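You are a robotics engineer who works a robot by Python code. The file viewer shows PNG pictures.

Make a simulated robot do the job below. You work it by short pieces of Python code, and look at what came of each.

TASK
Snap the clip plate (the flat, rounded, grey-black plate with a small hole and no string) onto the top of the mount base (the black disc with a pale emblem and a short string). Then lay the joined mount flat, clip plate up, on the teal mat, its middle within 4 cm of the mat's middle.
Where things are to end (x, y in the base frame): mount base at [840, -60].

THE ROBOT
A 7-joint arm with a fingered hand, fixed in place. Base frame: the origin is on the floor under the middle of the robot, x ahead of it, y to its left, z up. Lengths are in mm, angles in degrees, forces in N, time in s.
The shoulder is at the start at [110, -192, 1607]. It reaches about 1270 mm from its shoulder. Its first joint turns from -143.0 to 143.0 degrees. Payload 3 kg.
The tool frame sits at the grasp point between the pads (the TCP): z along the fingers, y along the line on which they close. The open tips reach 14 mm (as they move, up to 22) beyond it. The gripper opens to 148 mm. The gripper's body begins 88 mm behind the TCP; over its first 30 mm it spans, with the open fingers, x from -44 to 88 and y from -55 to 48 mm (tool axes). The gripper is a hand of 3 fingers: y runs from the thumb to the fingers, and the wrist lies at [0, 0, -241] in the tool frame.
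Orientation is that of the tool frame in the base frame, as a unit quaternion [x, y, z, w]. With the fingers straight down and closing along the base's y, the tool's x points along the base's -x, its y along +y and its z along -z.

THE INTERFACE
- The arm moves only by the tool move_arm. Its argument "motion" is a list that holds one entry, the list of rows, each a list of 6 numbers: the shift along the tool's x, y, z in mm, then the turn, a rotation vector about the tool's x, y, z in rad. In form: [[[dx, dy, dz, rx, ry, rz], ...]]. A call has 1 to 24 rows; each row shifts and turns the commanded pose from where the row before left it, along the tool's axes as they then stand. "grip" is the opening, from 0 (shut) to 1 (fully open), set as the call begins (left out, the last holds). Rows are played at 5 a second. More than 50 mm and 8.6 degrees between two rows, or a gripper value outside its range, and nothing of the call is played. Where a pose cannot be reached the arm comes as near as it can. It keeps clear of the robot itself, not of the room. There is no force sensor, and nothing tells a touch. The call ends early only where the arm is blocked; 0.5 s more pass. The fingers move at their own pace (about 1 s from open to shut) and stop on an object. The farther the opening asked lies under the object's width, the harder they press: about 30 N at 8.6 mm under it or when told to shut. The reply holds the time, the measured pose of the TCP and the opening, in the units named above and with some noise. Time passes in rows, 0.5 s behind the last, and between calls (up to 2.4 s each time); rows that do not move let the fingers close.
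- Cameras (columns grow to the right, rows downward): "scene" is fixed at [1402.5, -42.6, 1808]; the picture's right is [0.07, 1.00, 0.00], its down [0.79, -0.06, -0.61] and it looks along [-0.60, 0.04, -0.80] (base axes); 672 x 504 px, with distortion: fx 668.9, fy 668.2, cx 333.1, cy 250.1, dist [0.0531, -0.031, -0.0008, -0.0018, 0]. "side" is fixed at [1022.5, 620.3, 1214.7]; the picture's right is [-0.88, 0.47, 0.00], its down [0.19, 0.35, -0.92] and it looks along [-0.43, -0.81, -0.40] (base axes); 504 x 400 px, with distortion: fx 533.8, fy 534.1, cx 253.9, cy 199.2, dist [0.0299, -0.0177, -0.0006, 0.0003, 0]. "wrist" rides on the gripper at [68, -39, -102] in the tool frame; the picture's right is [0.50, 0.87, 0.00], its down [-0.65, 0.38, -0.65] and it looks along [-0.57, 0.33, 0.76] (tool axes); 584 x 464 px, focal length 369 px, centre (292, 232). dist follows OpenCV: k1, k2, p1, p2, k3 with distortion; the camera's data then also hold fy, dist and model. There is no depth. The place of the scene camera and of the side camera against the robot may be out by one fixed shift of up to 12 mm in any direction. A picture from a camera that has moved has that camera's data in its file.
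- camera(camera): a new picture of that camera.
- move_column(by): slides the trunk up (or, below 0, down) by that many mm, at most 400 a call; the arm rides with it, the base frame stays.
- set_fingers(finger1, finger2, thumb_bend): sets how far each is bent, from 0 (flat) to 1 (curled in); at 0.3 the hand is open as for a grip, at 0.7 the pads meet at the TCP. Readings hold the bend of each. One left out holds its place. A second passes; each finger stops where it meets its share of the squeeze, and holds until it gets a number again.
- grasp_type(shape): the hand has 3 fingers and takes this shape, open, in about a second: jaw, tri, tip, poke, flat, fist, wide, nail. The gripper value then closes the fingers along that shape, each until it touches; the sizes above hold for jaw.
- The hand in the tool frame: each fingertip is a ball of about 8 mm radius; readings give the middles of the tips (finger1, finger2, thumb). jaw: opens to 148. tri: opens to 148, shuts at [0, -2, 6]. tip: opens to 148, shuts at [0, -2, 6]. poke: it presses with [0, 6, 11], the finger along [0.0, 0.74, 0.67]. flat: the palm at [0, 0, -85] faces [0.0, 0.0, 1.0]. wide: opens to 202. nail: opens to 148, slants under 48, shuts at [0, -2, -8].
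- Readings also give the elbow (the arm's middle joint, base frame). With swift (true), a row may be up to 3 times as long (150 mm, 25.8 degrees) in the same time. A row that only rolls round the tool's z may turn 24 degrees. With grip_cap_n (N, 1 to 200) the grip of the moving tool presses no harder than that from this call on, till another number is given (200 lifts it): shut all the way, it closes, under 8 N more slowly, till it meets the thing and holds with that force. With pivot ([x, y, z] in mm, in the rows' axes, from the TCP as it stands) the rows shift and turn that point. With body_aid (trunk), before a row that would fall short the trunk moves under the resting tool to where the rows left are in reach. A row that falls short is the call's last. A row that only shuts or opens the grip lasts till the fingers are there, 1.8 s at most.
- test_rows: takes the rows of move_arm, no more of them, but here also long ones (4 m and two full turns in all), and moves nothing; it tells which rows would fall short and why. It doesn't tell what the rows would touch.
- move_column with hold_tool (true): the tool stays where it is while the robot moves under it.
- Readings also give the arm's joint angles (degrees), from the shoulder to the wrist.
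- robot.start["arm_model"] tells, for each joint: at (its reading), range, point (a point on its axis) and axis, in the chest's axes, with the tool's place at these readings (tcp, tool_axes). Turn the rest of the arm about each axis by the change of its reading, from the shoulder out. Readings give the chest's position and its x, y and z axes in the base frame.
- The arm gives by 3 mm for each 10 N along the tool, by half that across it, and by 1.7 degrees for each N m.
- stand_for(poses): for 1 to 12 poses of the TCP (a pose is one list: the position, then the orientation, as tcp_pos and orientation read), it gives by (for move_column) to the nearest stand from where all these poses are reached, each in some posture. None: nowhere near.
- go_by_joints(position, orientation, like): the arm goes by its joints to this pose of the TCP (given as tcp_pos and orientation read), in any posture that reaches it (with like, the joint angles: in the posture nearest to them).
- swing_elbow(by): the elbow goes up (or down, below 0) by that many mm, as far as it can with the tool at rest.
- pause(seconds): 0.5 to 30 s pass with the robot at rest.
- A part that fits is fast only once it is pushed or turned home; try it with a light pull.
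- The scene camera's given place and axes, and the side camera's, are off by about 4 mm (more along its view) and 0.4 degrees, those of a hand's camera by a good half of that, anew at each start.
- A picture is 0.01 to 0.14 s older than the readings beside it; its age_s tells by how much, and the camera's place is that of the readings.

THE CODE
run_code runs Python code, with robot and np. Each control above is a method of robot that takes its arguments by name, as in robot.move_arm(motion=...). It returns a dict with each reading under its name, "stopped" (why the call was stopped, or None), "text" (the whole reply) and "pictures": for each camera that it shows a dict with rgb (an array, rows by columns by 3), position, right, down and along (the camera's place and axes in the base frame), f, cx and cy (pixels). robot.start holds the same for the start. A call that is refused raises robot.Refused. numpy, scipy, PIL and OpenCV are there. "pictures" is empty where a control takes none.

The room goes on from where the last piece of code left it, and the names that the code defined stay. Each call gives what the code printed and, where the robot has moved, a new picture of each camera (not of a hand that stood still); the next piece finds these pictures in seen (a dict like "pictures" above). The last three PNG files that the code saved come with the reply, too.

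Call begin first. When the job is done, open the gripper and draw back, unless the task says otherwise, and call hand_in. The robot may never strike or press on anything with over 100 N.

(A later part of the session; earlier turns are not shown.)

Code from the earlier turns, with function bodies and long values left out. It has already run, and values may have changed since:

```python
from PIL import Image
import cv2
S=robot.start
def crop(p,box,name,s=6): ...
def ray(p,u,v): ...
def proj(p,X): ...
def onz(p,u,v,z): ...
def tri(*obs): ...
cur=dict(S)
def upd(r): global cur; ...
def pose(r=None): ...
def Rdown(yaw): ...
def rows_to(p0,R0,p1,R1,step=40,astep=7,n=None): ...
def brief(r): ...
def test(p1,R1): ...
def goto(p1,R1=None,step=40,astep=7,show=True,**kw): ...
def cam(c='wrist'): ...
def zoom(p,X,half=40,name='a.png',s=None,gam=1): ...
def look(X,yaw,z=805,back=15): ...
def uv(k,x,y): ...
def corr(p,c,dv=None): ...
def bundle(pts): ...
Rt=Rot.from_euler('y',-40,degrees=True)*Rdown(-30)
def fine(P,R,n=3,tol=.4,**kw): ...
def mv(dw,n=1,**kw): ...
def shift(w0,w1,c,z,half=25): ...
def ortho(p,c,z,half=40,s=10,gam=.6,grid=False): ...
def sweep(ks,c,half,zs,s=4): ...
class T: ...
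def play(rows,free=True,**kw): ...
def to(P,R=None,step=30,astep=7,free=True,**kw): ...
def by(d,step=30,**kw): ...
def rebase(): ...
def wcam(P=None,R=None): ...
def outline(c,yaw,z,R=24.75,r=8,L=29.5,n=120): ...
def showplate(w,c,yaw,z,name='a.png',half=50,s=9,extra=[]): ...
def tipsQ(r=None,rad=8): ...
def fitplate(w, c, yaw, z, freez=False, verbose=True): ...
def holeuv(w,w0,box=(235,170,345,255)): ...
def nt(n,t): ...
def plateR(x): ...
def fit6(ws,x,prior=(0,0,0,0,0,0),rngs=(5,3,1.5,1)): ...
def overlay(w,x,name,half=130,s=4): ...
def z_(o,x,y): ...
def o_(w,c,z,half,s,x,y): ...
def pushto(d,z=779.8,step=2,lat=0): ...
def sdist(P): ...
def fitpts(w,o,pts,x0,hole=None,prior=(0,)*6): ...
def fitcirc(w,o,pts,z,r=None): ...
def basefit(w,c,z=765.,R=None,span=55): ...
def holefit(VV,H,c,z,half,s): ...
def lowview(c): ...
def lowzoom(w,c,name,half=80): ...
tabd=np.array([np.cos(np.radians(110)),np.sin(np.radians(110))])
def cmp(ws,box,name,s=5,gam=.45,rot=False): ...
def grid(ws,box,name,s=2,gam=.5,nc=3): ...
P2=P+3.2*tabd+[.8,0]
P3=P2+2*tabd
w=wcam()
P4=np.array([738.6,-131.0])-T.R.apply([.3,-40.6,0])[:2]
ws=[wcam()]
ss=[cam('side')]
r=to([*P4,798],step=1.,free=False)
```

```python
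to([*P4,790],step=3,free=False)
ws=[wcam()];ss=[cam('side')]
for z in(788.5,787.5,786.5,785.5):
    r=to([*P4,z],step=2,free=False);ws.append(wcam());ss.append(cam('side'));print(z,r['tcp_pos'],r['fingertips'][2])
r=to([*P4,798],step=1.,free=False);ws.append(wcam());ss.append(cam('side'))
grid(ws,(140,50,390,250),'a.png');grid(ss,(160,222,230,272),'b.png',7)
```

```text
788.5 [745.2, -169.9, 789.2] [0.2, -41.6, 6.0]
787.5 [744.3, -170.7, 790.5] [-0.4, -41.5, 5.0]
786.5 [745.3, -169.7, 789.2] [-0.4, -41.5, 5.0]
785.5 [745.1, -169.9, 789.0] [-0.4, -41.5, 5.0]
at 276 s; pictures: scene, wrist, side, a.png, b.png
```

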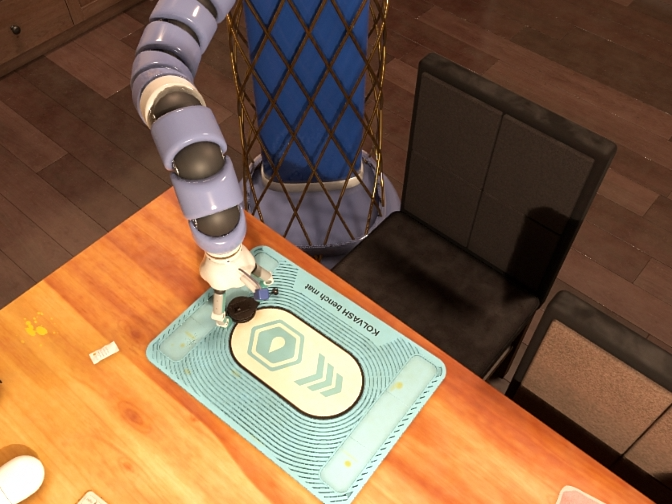

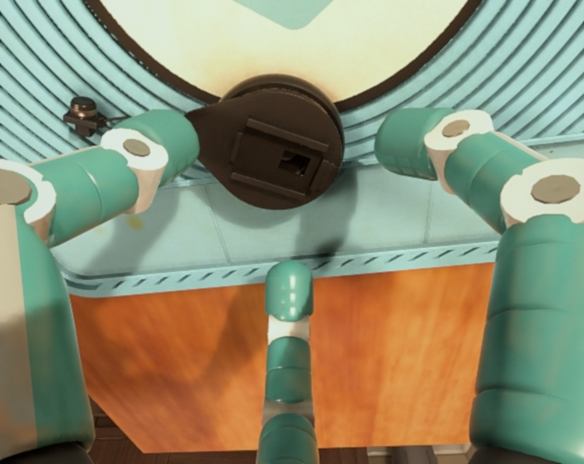

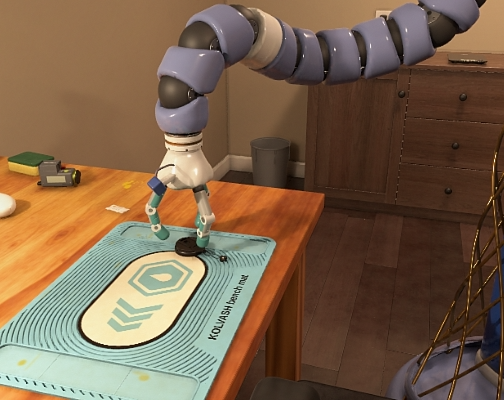

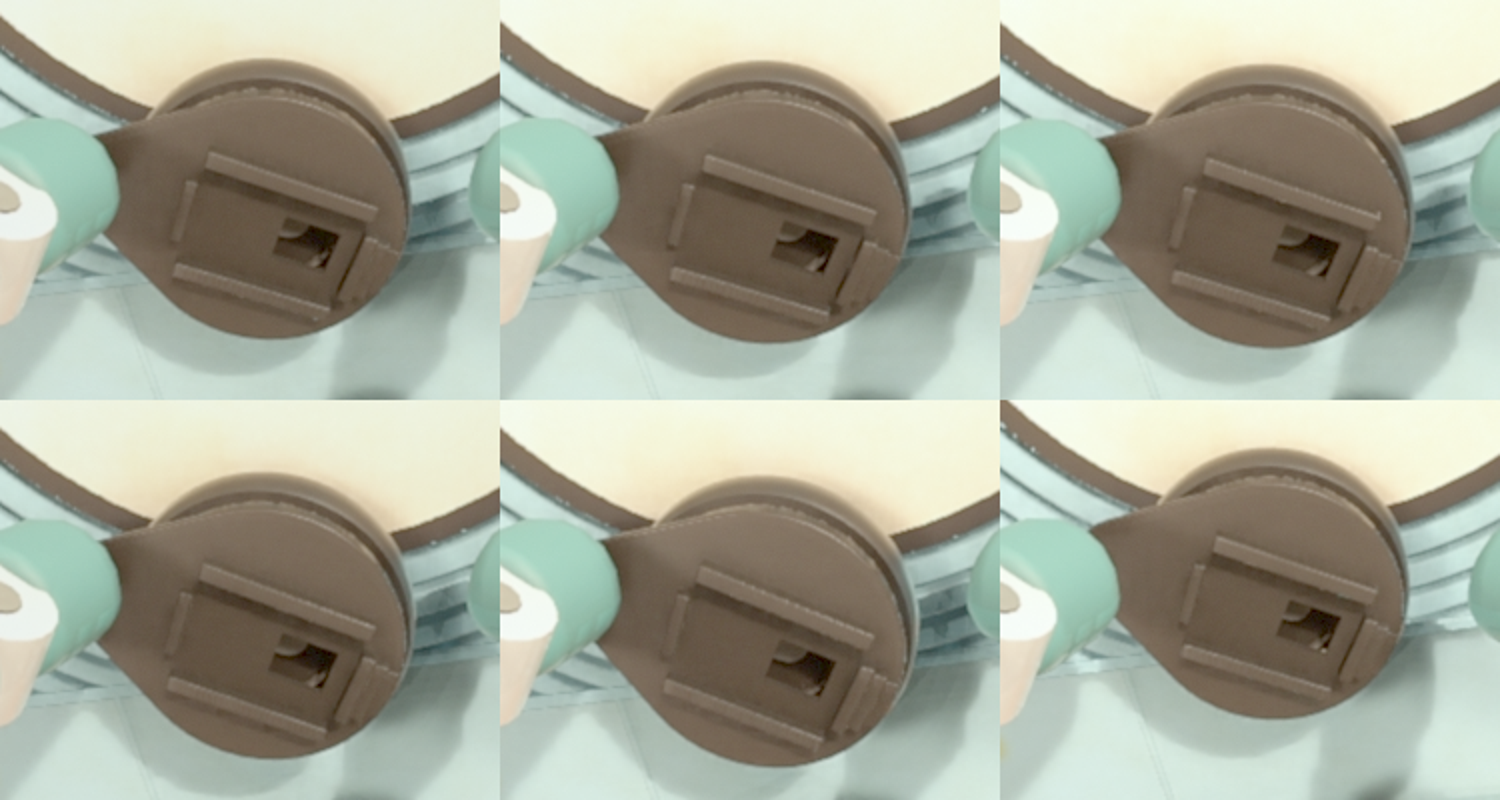

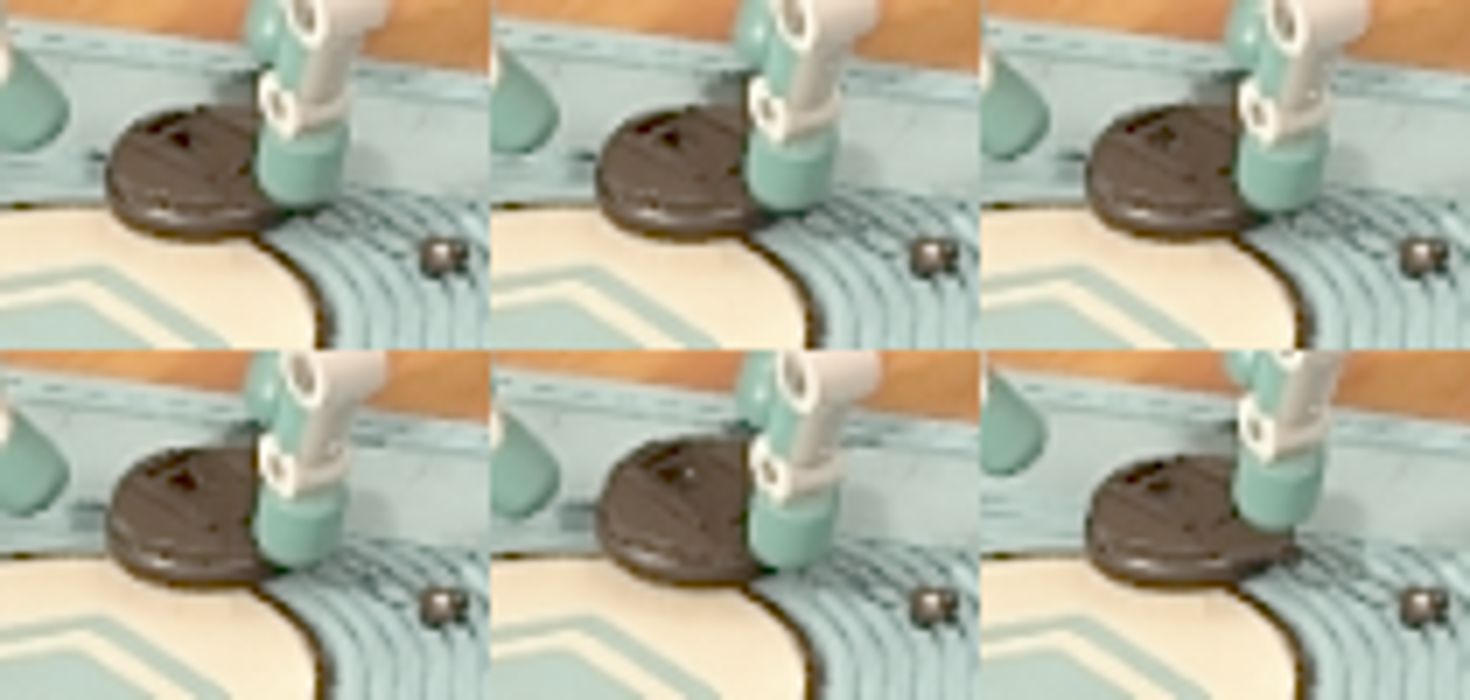

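```python
to([749,-161,812],step=10)
r=play([[0]*6]*2,grip=.5)
T.res=T.res[-8:];rebase()
r=to([749.1,-161,800],Rdown(-96),astep=8);brief(r)
w=wcam()
Image.fromarray(ortho(w,[749.1,-161],777.4+1,55,8,gam=.5,grid=True)).save('a.png')
def matcentre(p):
    a=p['rgb'].astype(int);m=((a[...,2]>a[...,0]+5)&(a[...,1]>a[...,0]+15)&(a[...,1]>120)).astype(np.uint8);m[:238]=0
    m=cv2.morphologyEx(m,cv2.MORPH_CLOSE,np.ones((5,5),np.uint8))
    c=max(cv2.findContours(m,cv2.RETR_EXTERNAL,cv2.CHAIN_APPROX_NONE)[0],key=cv2.contourArea)[:,0]
    W=np.array([onz(p,*q,760.5)[:2] for q in c.astype(float)])+[10.2,1.7]
    return cv2.minAreaRect(W.astype(np.float32))
print(matcentre(S['pictures']['scene']));print(matcentre(cam('scene')))
```

```text
rebase [-1.13  1.03  1.64  0.28 -0.19 -0.02] sd [0.75 0.59 0.42 0.05 0.04 0.  ] 8
t 280.2 p [ 748.9 -161.3  799.4] ypr [-96.    -0.18  -0.32] w 73.5 stop None j [-31.0, 9.8, 29.0, 19.9, 53.5, -37.9, 27.1]
((850.3455200195312, -67.5858154296875), (443.4272766113281, 313.44696044921875), 46.42726516723633)
((854.1983642578125, -65.30511474609375), (443.2734680175781, 313.9181823730469), 47.14498519897461)
at 280 s; pictures: scene, wrist, side, a.png
```

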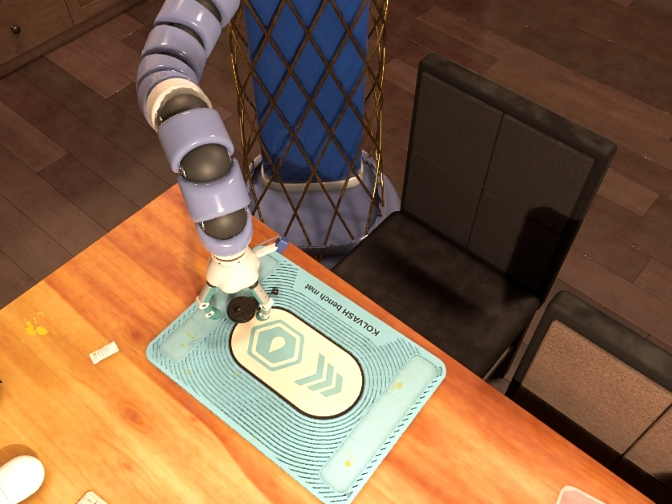

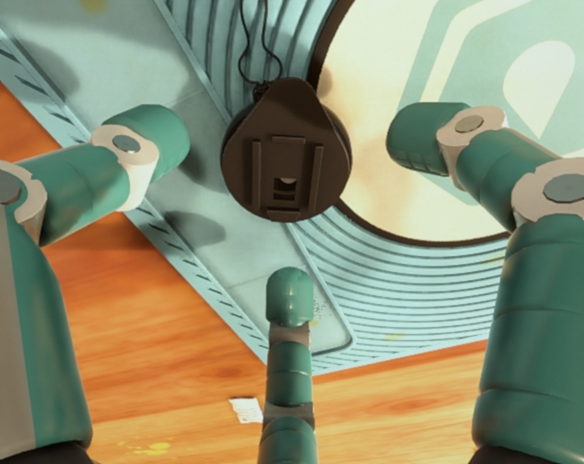

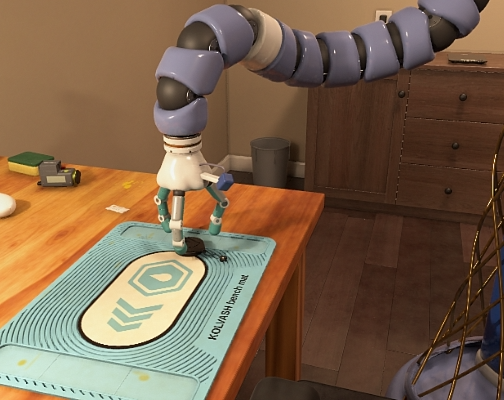

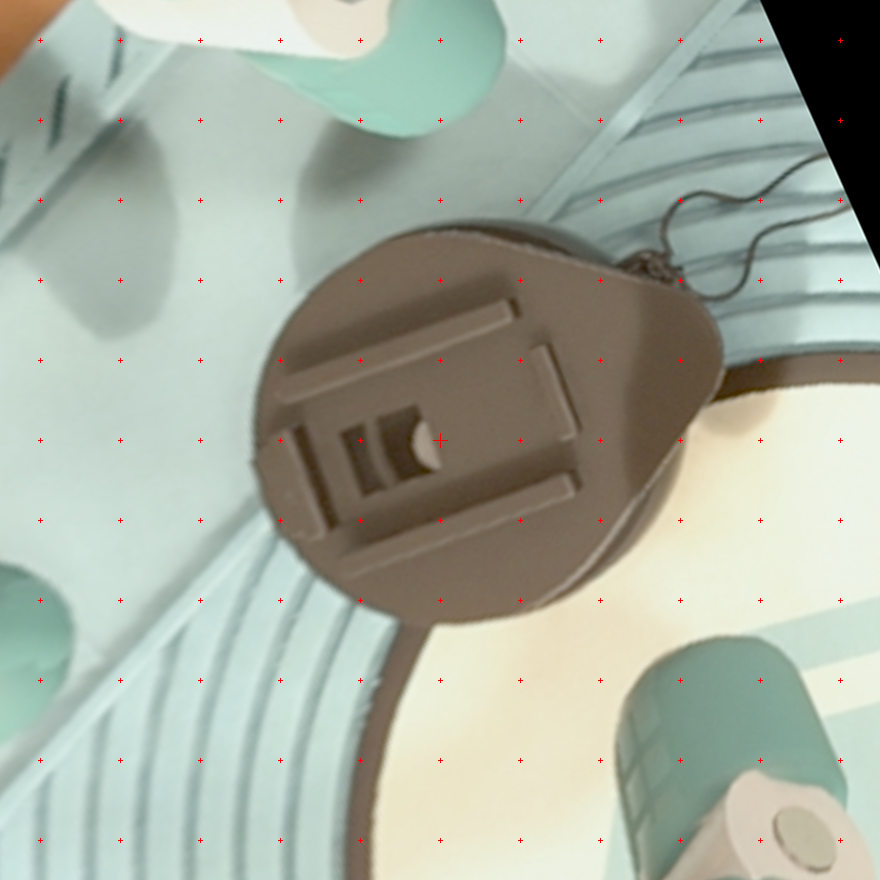

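```python
r=to([747.8,-160,786],step=7)
r=to([747.8,-160,778.8],step=2.5,free=False);brief(r)
r=play([[0]*6]*5,free=False,grip=.29,grip_cap_n=20);brief(r);print(r['fingertips'])
w_g=wcam()
r=by([0,0,6],step=2,free=False);brief(r);print(r['fingertips'])
w1_=wcam()
r=upd(robot.pause(seconds=2));print(r['grip_width'])
w2_=wcam()
grid([w_g,w1_,w2_],(170,70,410,290),'a.png')
crop(cam('side'),(140,215,240,275),'b.png',8)
```

```text
t 282.3 p [ 748.  -160.6  779.3] ypr [-96.    -0.18  -0.32] w 73.5 stop None j [-33.7, 9.3, 29.8, 18.8, 53.9, -36.7, 26.3]
t 283.9 p [ 747.8 -160.3  779.4] ypr [-96.    -0.18  -0.32] w 48.4 stop None j [-33.8, 9.3, 29.8, 18.8, 53.9, -36.7, 26.3]
[[27.7, 15.8, 4.5], [-27.9, 16.2, 4.2], [-1.0, -30.4, 4.7]]
t 285.1 p [ 748.3 -161.6  784.6] ypr [-96.    -0.17  -0.15] w 44.9 stop None j [-33.4, 9.4, 29.8, 19.1, 54.2, -36.9, 26.7]
[[23.7, 13.2, 4.4], [-25.2, 15.0, 4.9], [-0.2, -27.1, 5.2]]
44.7
at 287 s; pictures: scene, wrist, side, a.png, b.png
```

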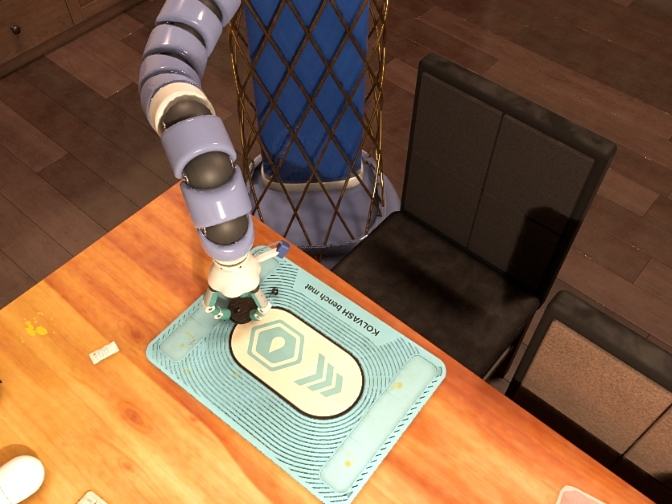

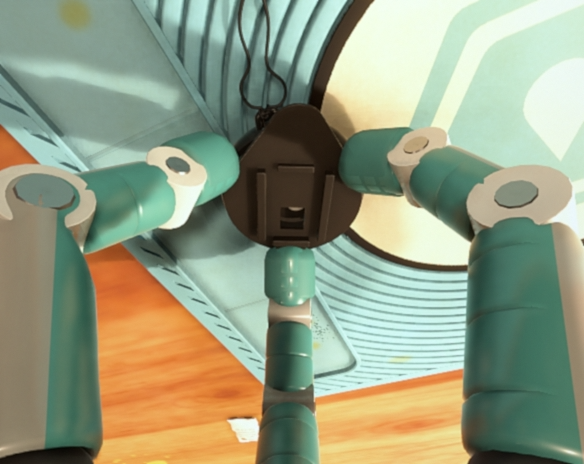

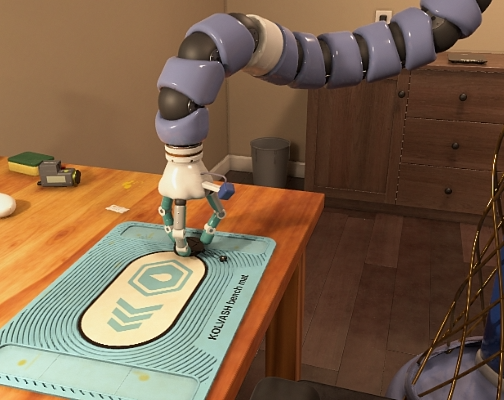

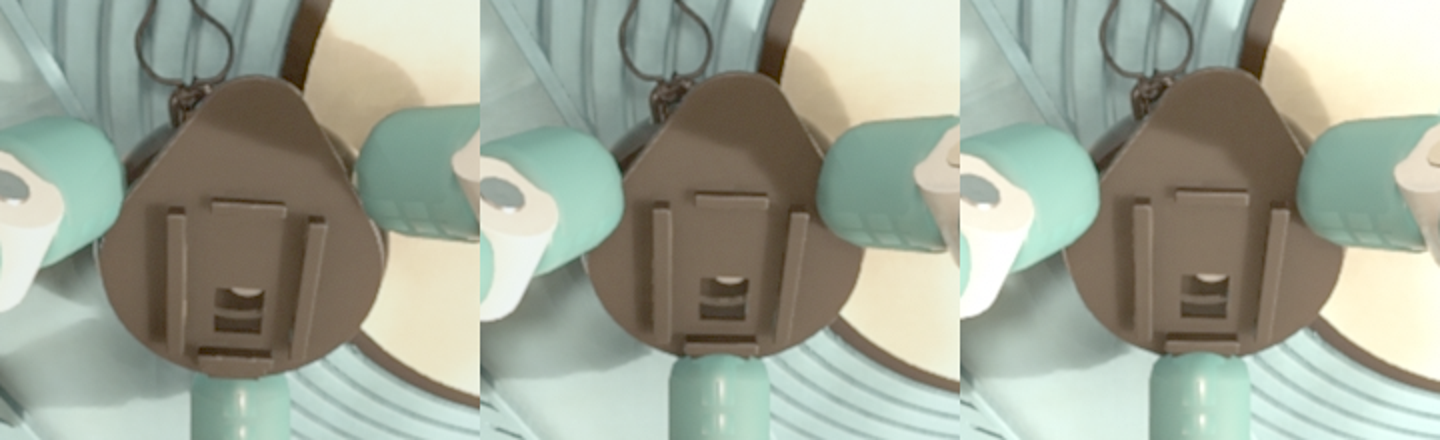

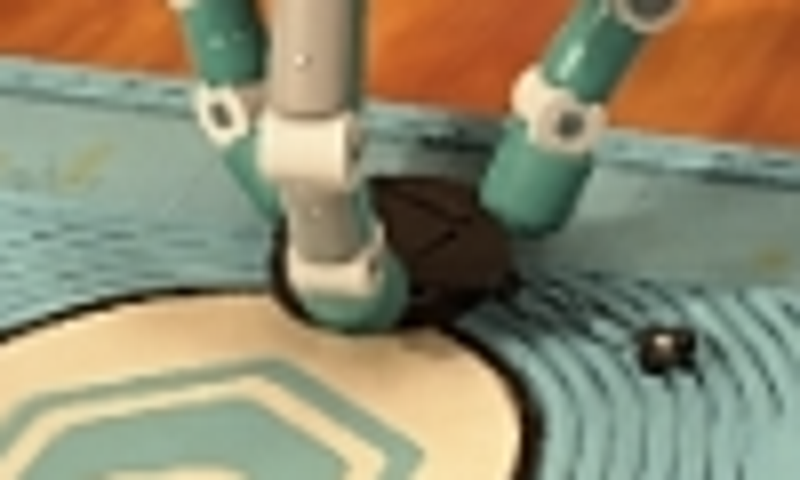

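```python
rr=dict(cur)
def drawtips(w,tips,p,R,name,c,half=120,s=4):
    u0,v0,s=zoom(w,c,half,name,s,gam=.5);im=np.array(Image.open(name))
    for t in tips:
        X_=p+R.apply(t);U=proj(w,X_)[0];rad=8*w['f']/((X_-w['position'])@w['along'])
        cv2.circle(im,tuple(int(v) for v in (U+.5-[u0,v0])*s),int(rad*s),(0,0,255),1)
    Image.fromarray(im).save(name)
drawtips(w2_,rr['fingertips'],T.p,T.R,'a.png',T.p-[0,0,6]);print(T.p)
r=play([[0]*6]*2,free=False,grip=.48);print(r['fingertips'])
w6=wcam()
drawtips(w6,r['fingertips'],T.p,T.R,'b.png',T.p-[0,0,6],150,3)
```

```text
a.png origin 167 79 scale 4
[ 747.8 -160.   784.8]
[[37.1, 21.9, 5.8], [-38.0, 20.3, 6.0], [-0.4, -43.3, 6.1]]
b.png origin 137 49 scale 3
at 288 s; pictures: scene, wrist, side, a.png, b.png
```

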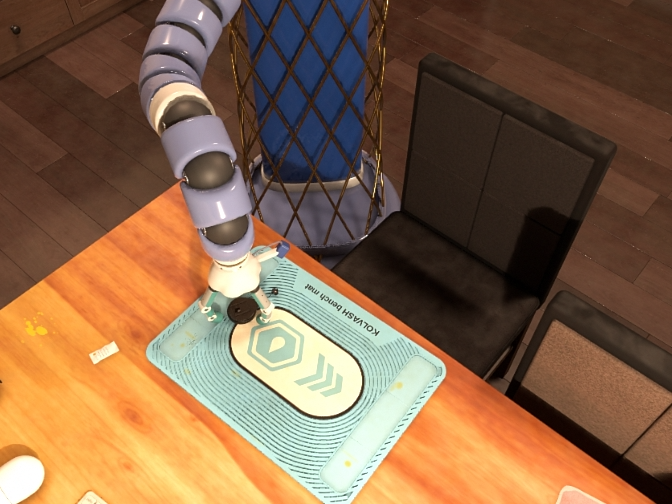

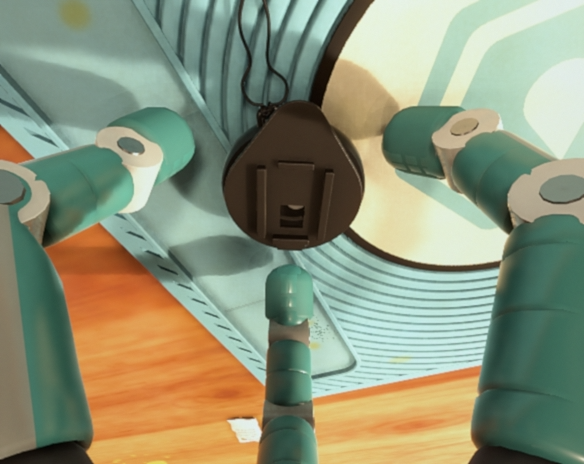

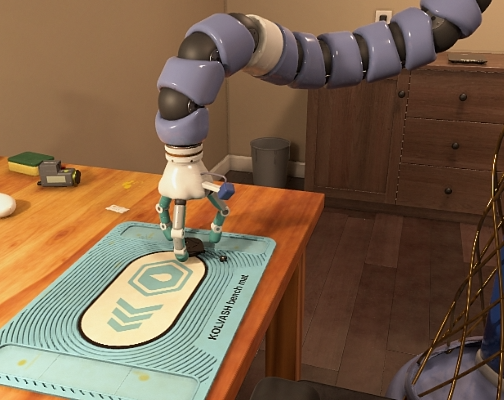

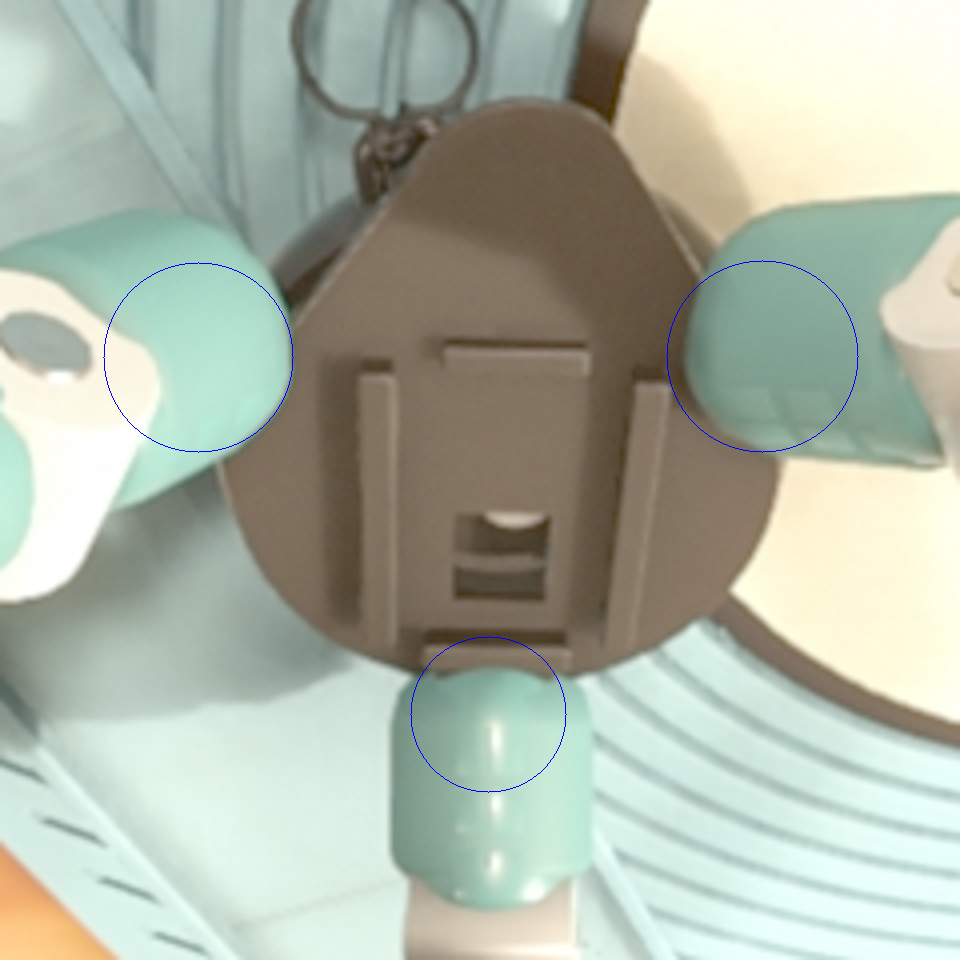

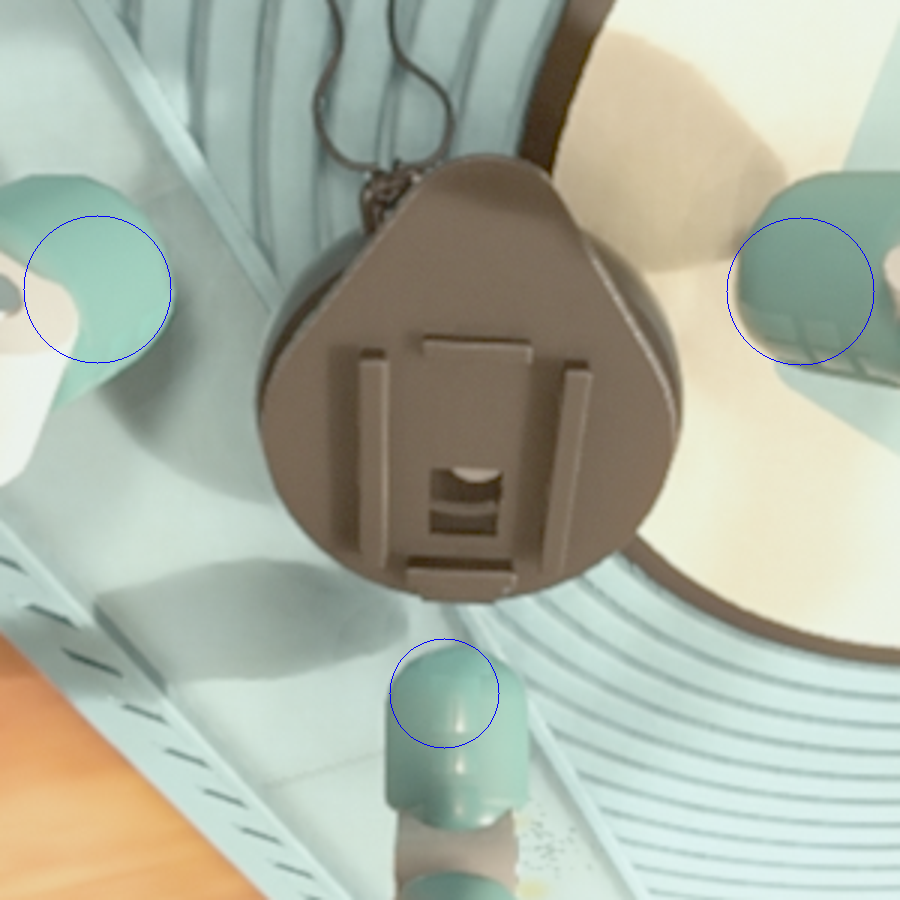

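```python
r=by([0,0,20],step=10)
r=upd(robot.grasp_type(shape='nail'))
r=play([[0]*6]*3,grip=.385);print(r['fingertips'],r['grip_width'])
r=to([748,-160,786],step=7);brief(r)
w=wcam()
fitplate(w,[748.3,-159.5],110,778.3);x=fitplate(w,[748.3,-159.5],110,778.3,True)
showplate(w,[748.3,-159.5],110,778.3,extra=tipsQ())
```

```text
[[31.3, 18.5, -2.6], [-31.0, 17.8, -2.6], [0.3, -36.2, -2.3]] 55.8
t 293.8 p [ 748.3 -159.6  787.5] ypr [-96.    -0.18  -0.32] w 56.4 stop None j [-33.0, 9.4, 29.1, 19.0, 52.7, -36.8, 26.2]
plate [ 749.94 -159.46  116.62  778.3 ] 85 rms 0.34
Traceback (most recent call last):
  File "code71", line 7, in <module>
    fitplate(w,[748.3,-159.5],110,778.3);x=fitplate(w,[748.3,-159.5],110,778.3,True)
                                           ~~~~~~~~^^^^^^^^^^^^^^^^^^^^^^^^^^^^^^^^^
  File "code31", line 25, in fitplate
    s=least_squares(res,x,loss='soft_l1',f_scale=.3);x=s.x
  File "code31", line 24, in res
    return np.r_[((W-Qy)*N[idx]).sum(1),(y[3]-z)*.01]
                   ~^~~
ValueError: operands could not be broadcast together with shapes (0,) (0,2)
at 294 s; pictures: scene, wrist, side
```

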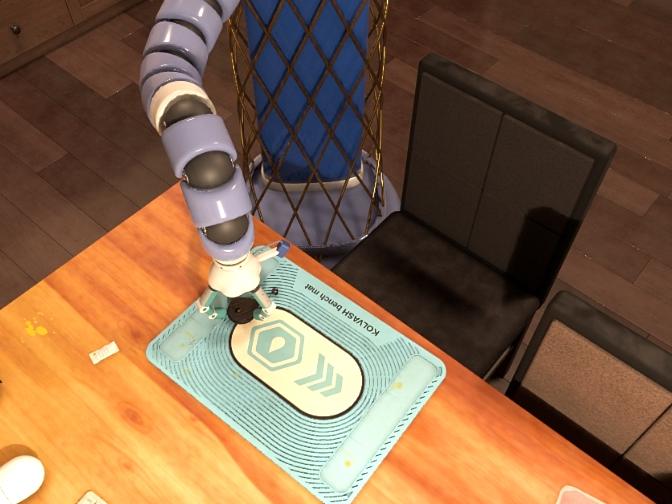

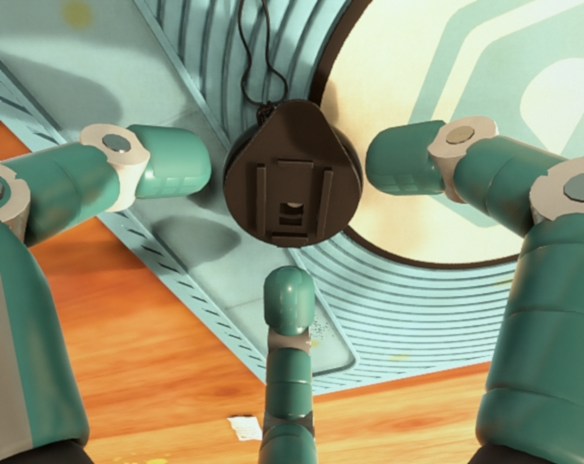

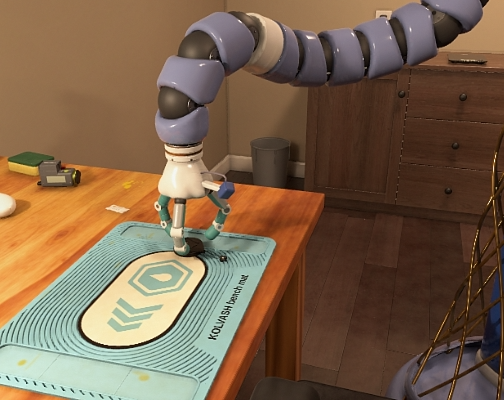

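```python
showplate(w,[748.3,-159.5],110,778.3,extra=tipsQ())
```

```text
at 294 s; pictures: a.png
```

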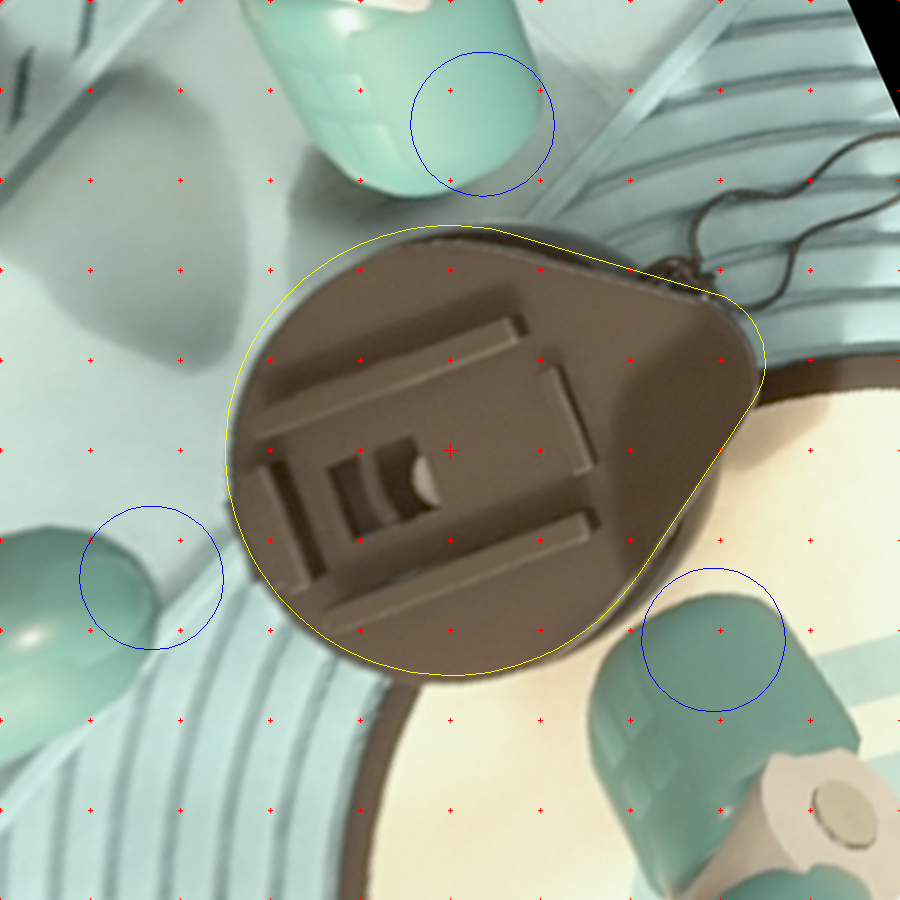

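```python
r=to([749.3,-159.8,776],step=5,free=False)
r=to([749.3,-159.8,768.5],step=2.5,free=False);brief(r);print(r['fingertips'])
r=play([[0,0,1.3,0,0,0]]*3+[[0]*6]*4,free=False,grip=0,grip_cap_n=6);brief(r);print(r['fingertips'],T.p)
w_g=wcam()
r=to([749.3,-159.8,771.5],step=2.4,free=False);brief(r);print(r['fingertips'])
w1_=wcam()
r=upd(robot.pause(seconds=2));print(r['grip_width'])
w2_=wcam()
grid([w_g,w1_,w2_],(170,80,410,310),'a.png')
crop(cam('side'),(140,215,240,275),'b.png',8)
```

```text
t 295.6 p [ 749.2 -160.4  769.3] ypr [-96.    -0.09  -0.24] w 56.1 stop None j [-33.9, 9.3, 28.6, 18.3, 51.2, -36.0, 25.0]
[[31.8, 18.1, -2.4], [-31.0, 17.8, -2.6], [-0.8, -35.6, -3.2]]
t 297.0 p [ 749.4 -161.   765.4] ypr [-96.    -0.27  -0.55] w 47.7 stop None j [-34.1, 9.3, 28.4, 18.0, 50.7, -35.9, 24.5]
[[27.9, 15.3, -7.0], [-26.6, 15.0, -8.3], [0.1, -34.1, -5.7]] [ 749.3 -159.8  764.6]
t 298.0 p [ 748.8 -158.8  771.4] ypr [-96.    -0.17  -0.15] w 48.1 stop None j [-33.6, 9.3, 28.5, 18.4, 51.2, -36.1, 25.2]
[[27.9, 15.3, -7.0], [-26.6, 15.0, -8.3], [0.1, -34.1, -5.7]]
48.1
at 300 s; pictures: scene, wrist, side, a.png, b.png
```

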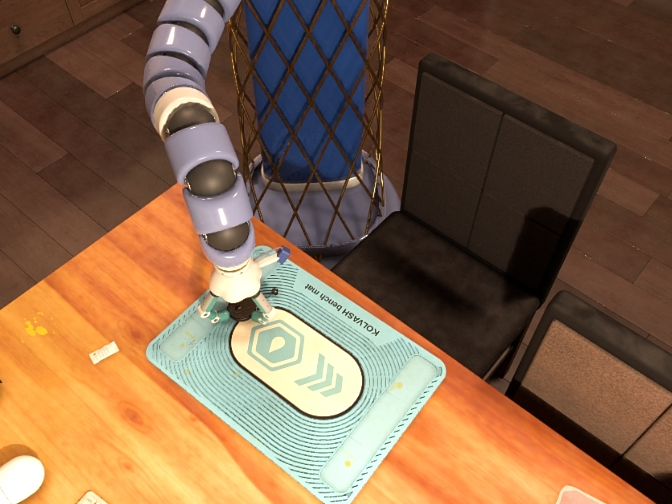

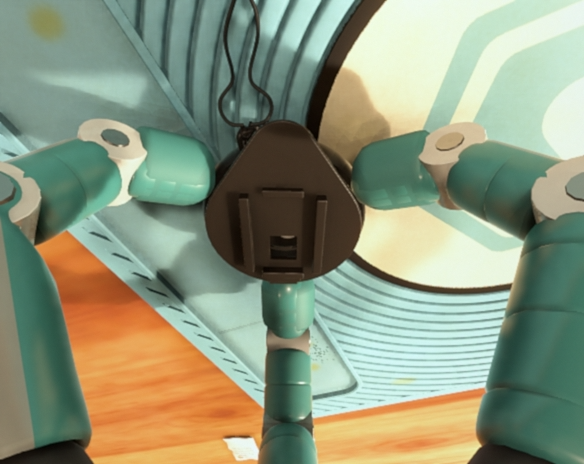

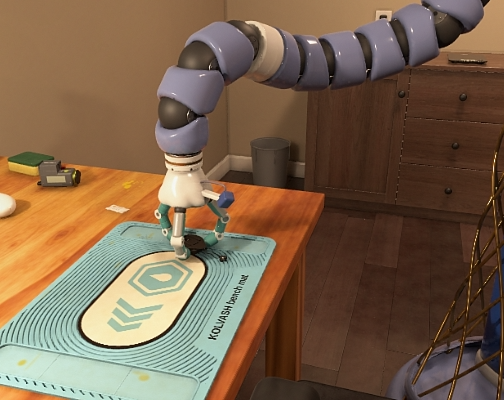

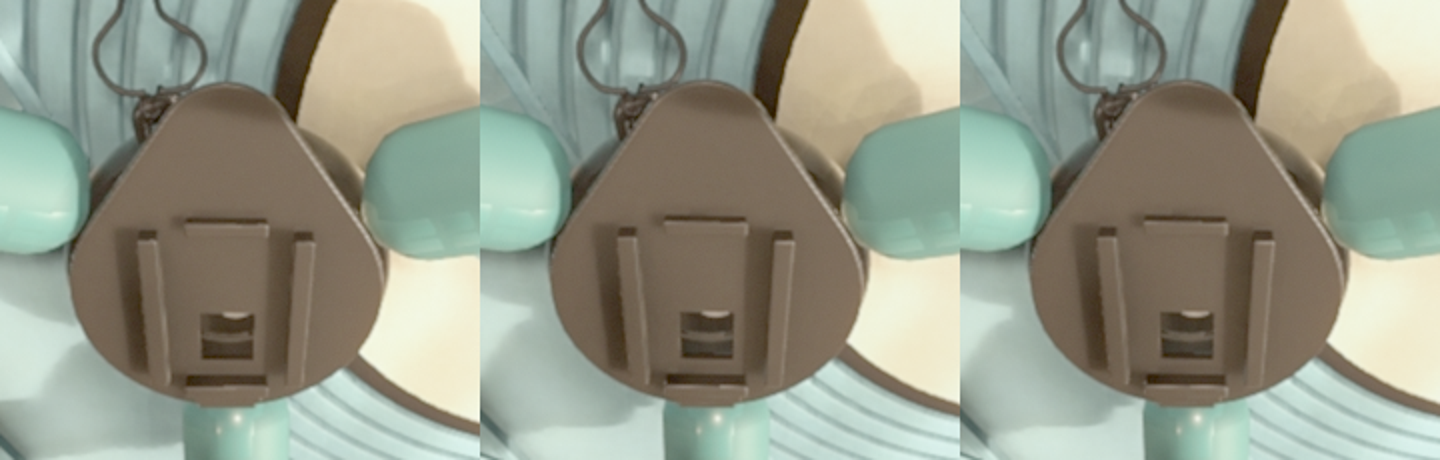

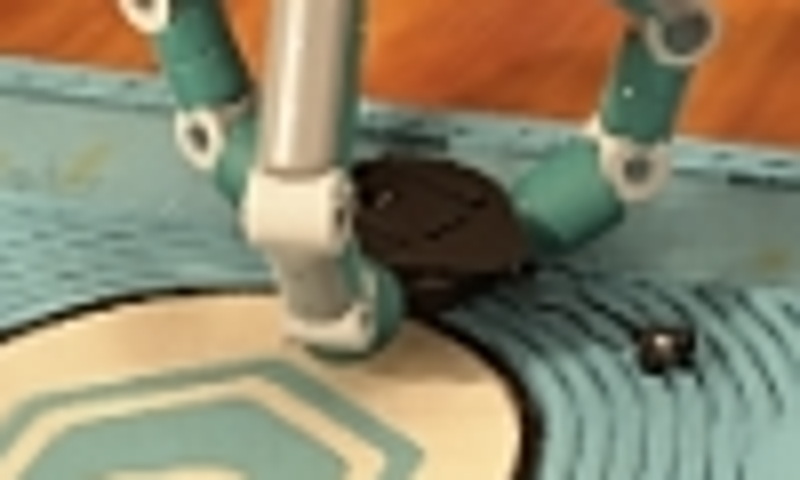

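```python
print(test([846,-62,771.5],Rdown(-51)))
A=np.array([749.3,-159.8]);B=np.array([846,-62.]);ws=[]
for f in(1/3,2/3,1):
    r=to([*(A+f*(B-A)),771.5],Rdown(-96+45*f),step=4,astep=2);brief(r);ws.append(wcam())
    if not 45<r['grip_width']<52:print('grip changed');break
grid(ws,(120,0,460,310),'a.png',s=1)
```

```text
every row is in reach
fingertips at the last pose, as now bent (base frame): [[841.0, -32.0, 779.0], [876.0, -75.0, 779.0], [821.0, -85.0, 777.0]]
t 302.8 p [ 782.5 -128.7  771.5] ypr [-80.92  -0.17   0.15] w 49.0 stop None j [-37.9, 11.5, 26.8, 15.8, 43.4, -35.4, 6.5]
t 305.8 p [813.7 -94.8 769.9] ypr [-66.01  -0.03  -0.25] w 49.7 stop None j [-40.0, 14.7, 23.8, 12.5, 32.9, -34.2, -13.2]
t 308.6 p [846.1 -63.5 770.3] ypr [-51.08  -0.45  -0.42] w 49.7 stop None j [-38.2, 18.4, 19.2, 8.8, 20.5, -32.1, -31.5]
at 309 s; pictures: scene, wrist, side, a.png
```

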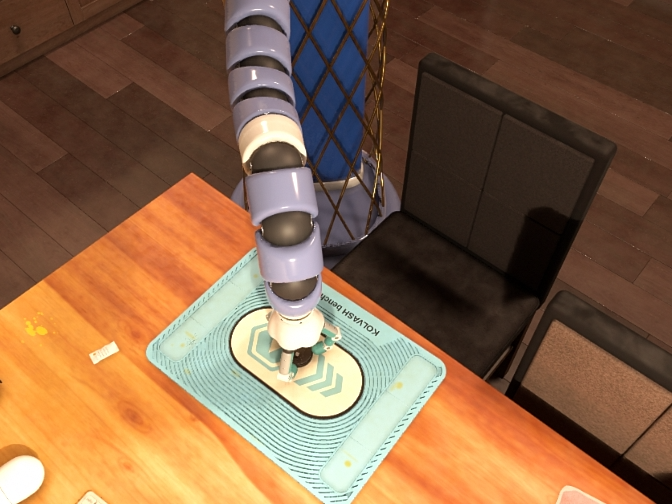

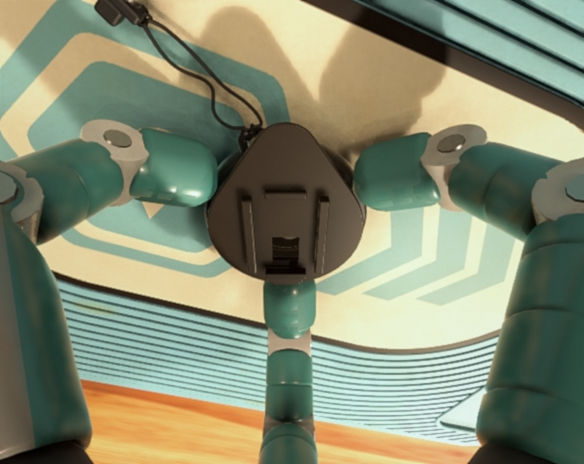

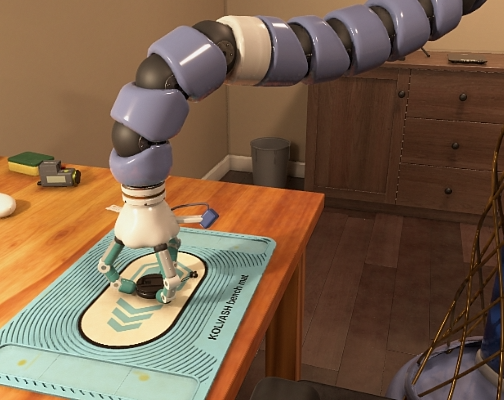

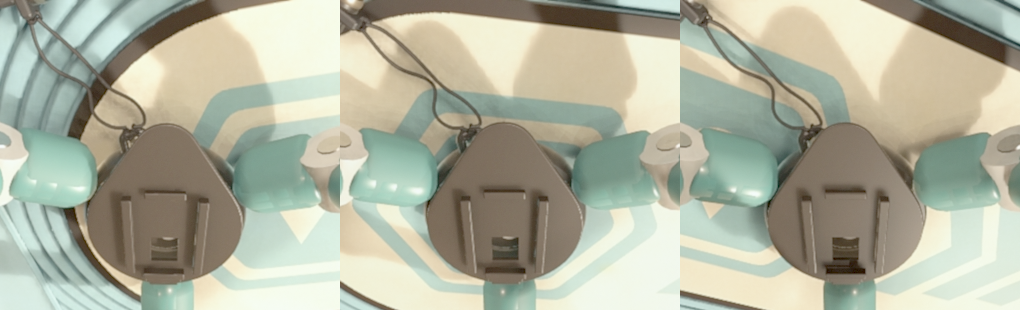

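```python
r=to([846,-62,767],step=1.5,free=False);brief(r)
r=play([[0,0,-1.2,0,0,0]]*3+[[0]*6]*2,free=False,grip=.39);brief(r);print(r['fingertips'])
wr=wcam()
r=to([846,-62,800],step=5);brief(r)
r=play([[0]*6]*2,grip=1,grip_cap_n=30)
w=wcam()
Image.fromarray(ortho(w,[846,-62],778.3,60,8,gam=.5,grid=True)).save('a.png')
```

```text
t 309.5 p [847.  -61.7 767.4] ypr [-51.08  -0.45  -0.42] w 49.7 stop None j [-38.0, 18.5, 19.0, 8.6, 20.1, -31.8, -31.7]
t 310.5 p [845.7 -61.8 771.2] ypr [-51.08  -0.35  -0.47] w 55.8 stop None j [-38.1, 18.5, 19.1, 8.7, 20.1, -32.0, -31.6]
[[30.7, 17.5, -2.7], [-29.6, 17.7, -2.8], [0.3, -35.0, -3.3]]
t 312.4 p [845.6 -61.8 799.4] ypr [-51.08  -0.3   -0.36] w 57.4 stop None j [-38.1, 18.0, 20.0, 10.5, 22.2, -34.0, -30.1]
at 314 s; pictures: scene, wrist, side, a.png
```

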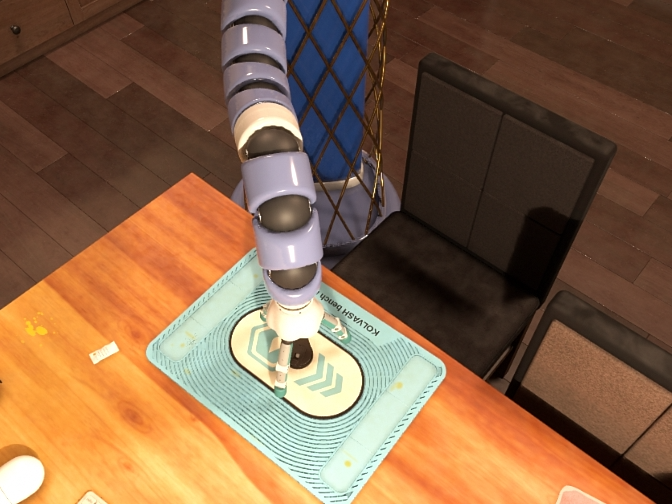

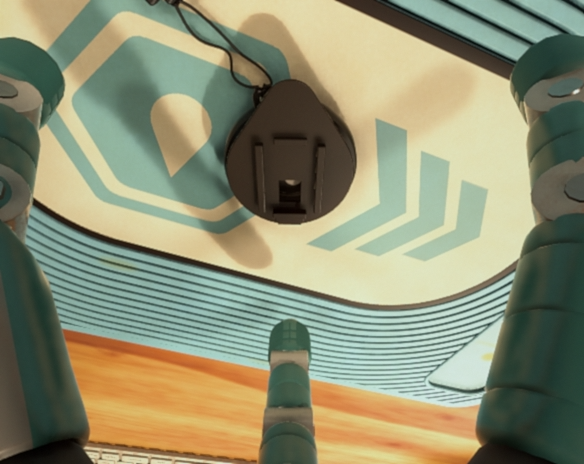

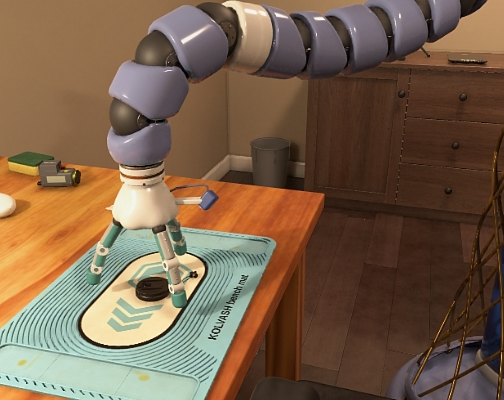

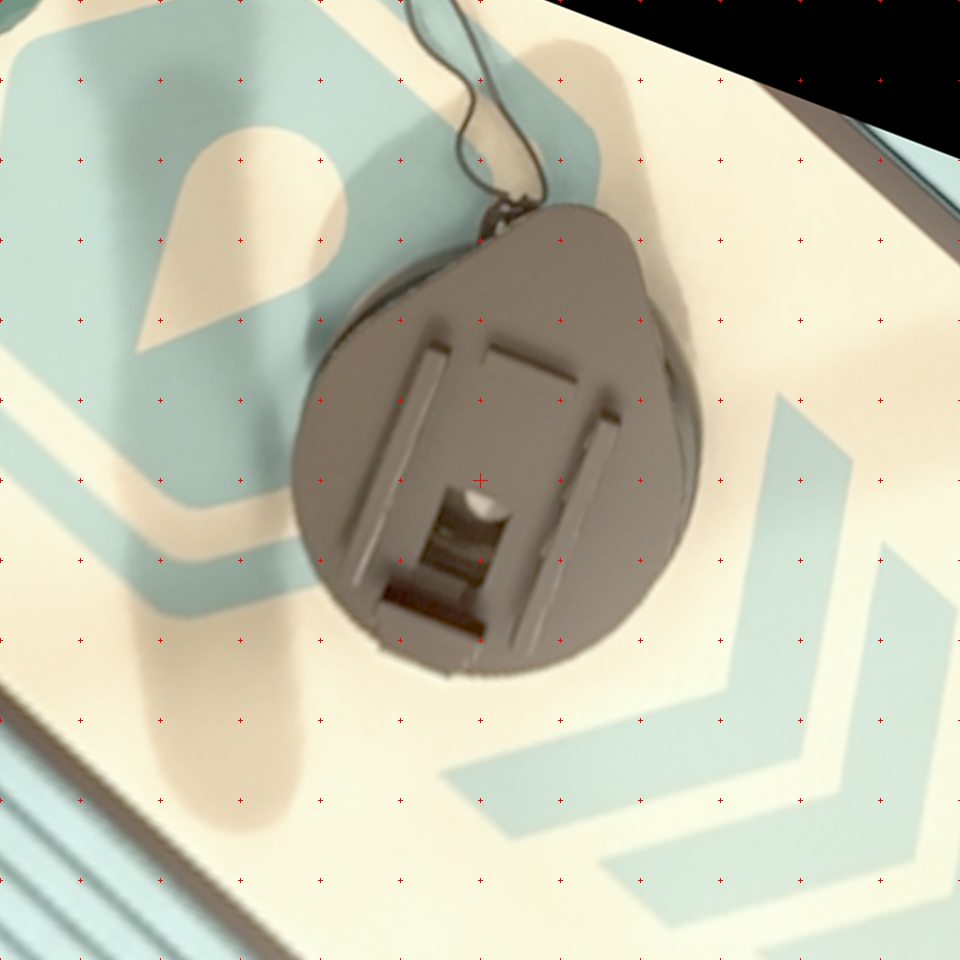

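```python
to([840,-62,845],step=15)
wl2=lowview([846,-61]);lowzoom(wl2,[846,-61],'a.png')
to([830,-66,870],Rt,step=20)
to([835,-80,880],Rdown(-30),astep=6)
print(test([850,-230,900],Rdown(-30)))
to([850,-230,900],step=25)
r=upd(robot.move_column(by=80));brief(r)
sc2=cam('scene')
Image.fromarray(np.hstack([S['pictures']['scene']['rgb'],sc2['rgb']])).save('b.png')
crop(sc2,(220,295,380,425),'c.png',5)
```

```text
t 319.6 p [825.9 -68.3 822.7] ypr [-36.76 -33.92  22.39] w 147.4 stop None j [-38.6, 3.7, 30.4, 24.4, 33.9, -25.4, -14.9]
a.png origin 221 15 scale 6
every row is in reach
fingertips at the last pose, as now bent (base frame): [[809.0, -160.0, 895.0], [933.0, -232.0, 896.0], [810.0, -303.0, 895.0]]
t 326.2 p [ 850.1 -230.3  981.5] ypr [-30.13   0.13  -0.39] w 147.4 stop None j [-37.7, 19.1, 29.7, 10.3, 29.2, -36.8, -66.0]
at 326 s; pictures: scene, wrist, side, a.png, b.png, c.png
```

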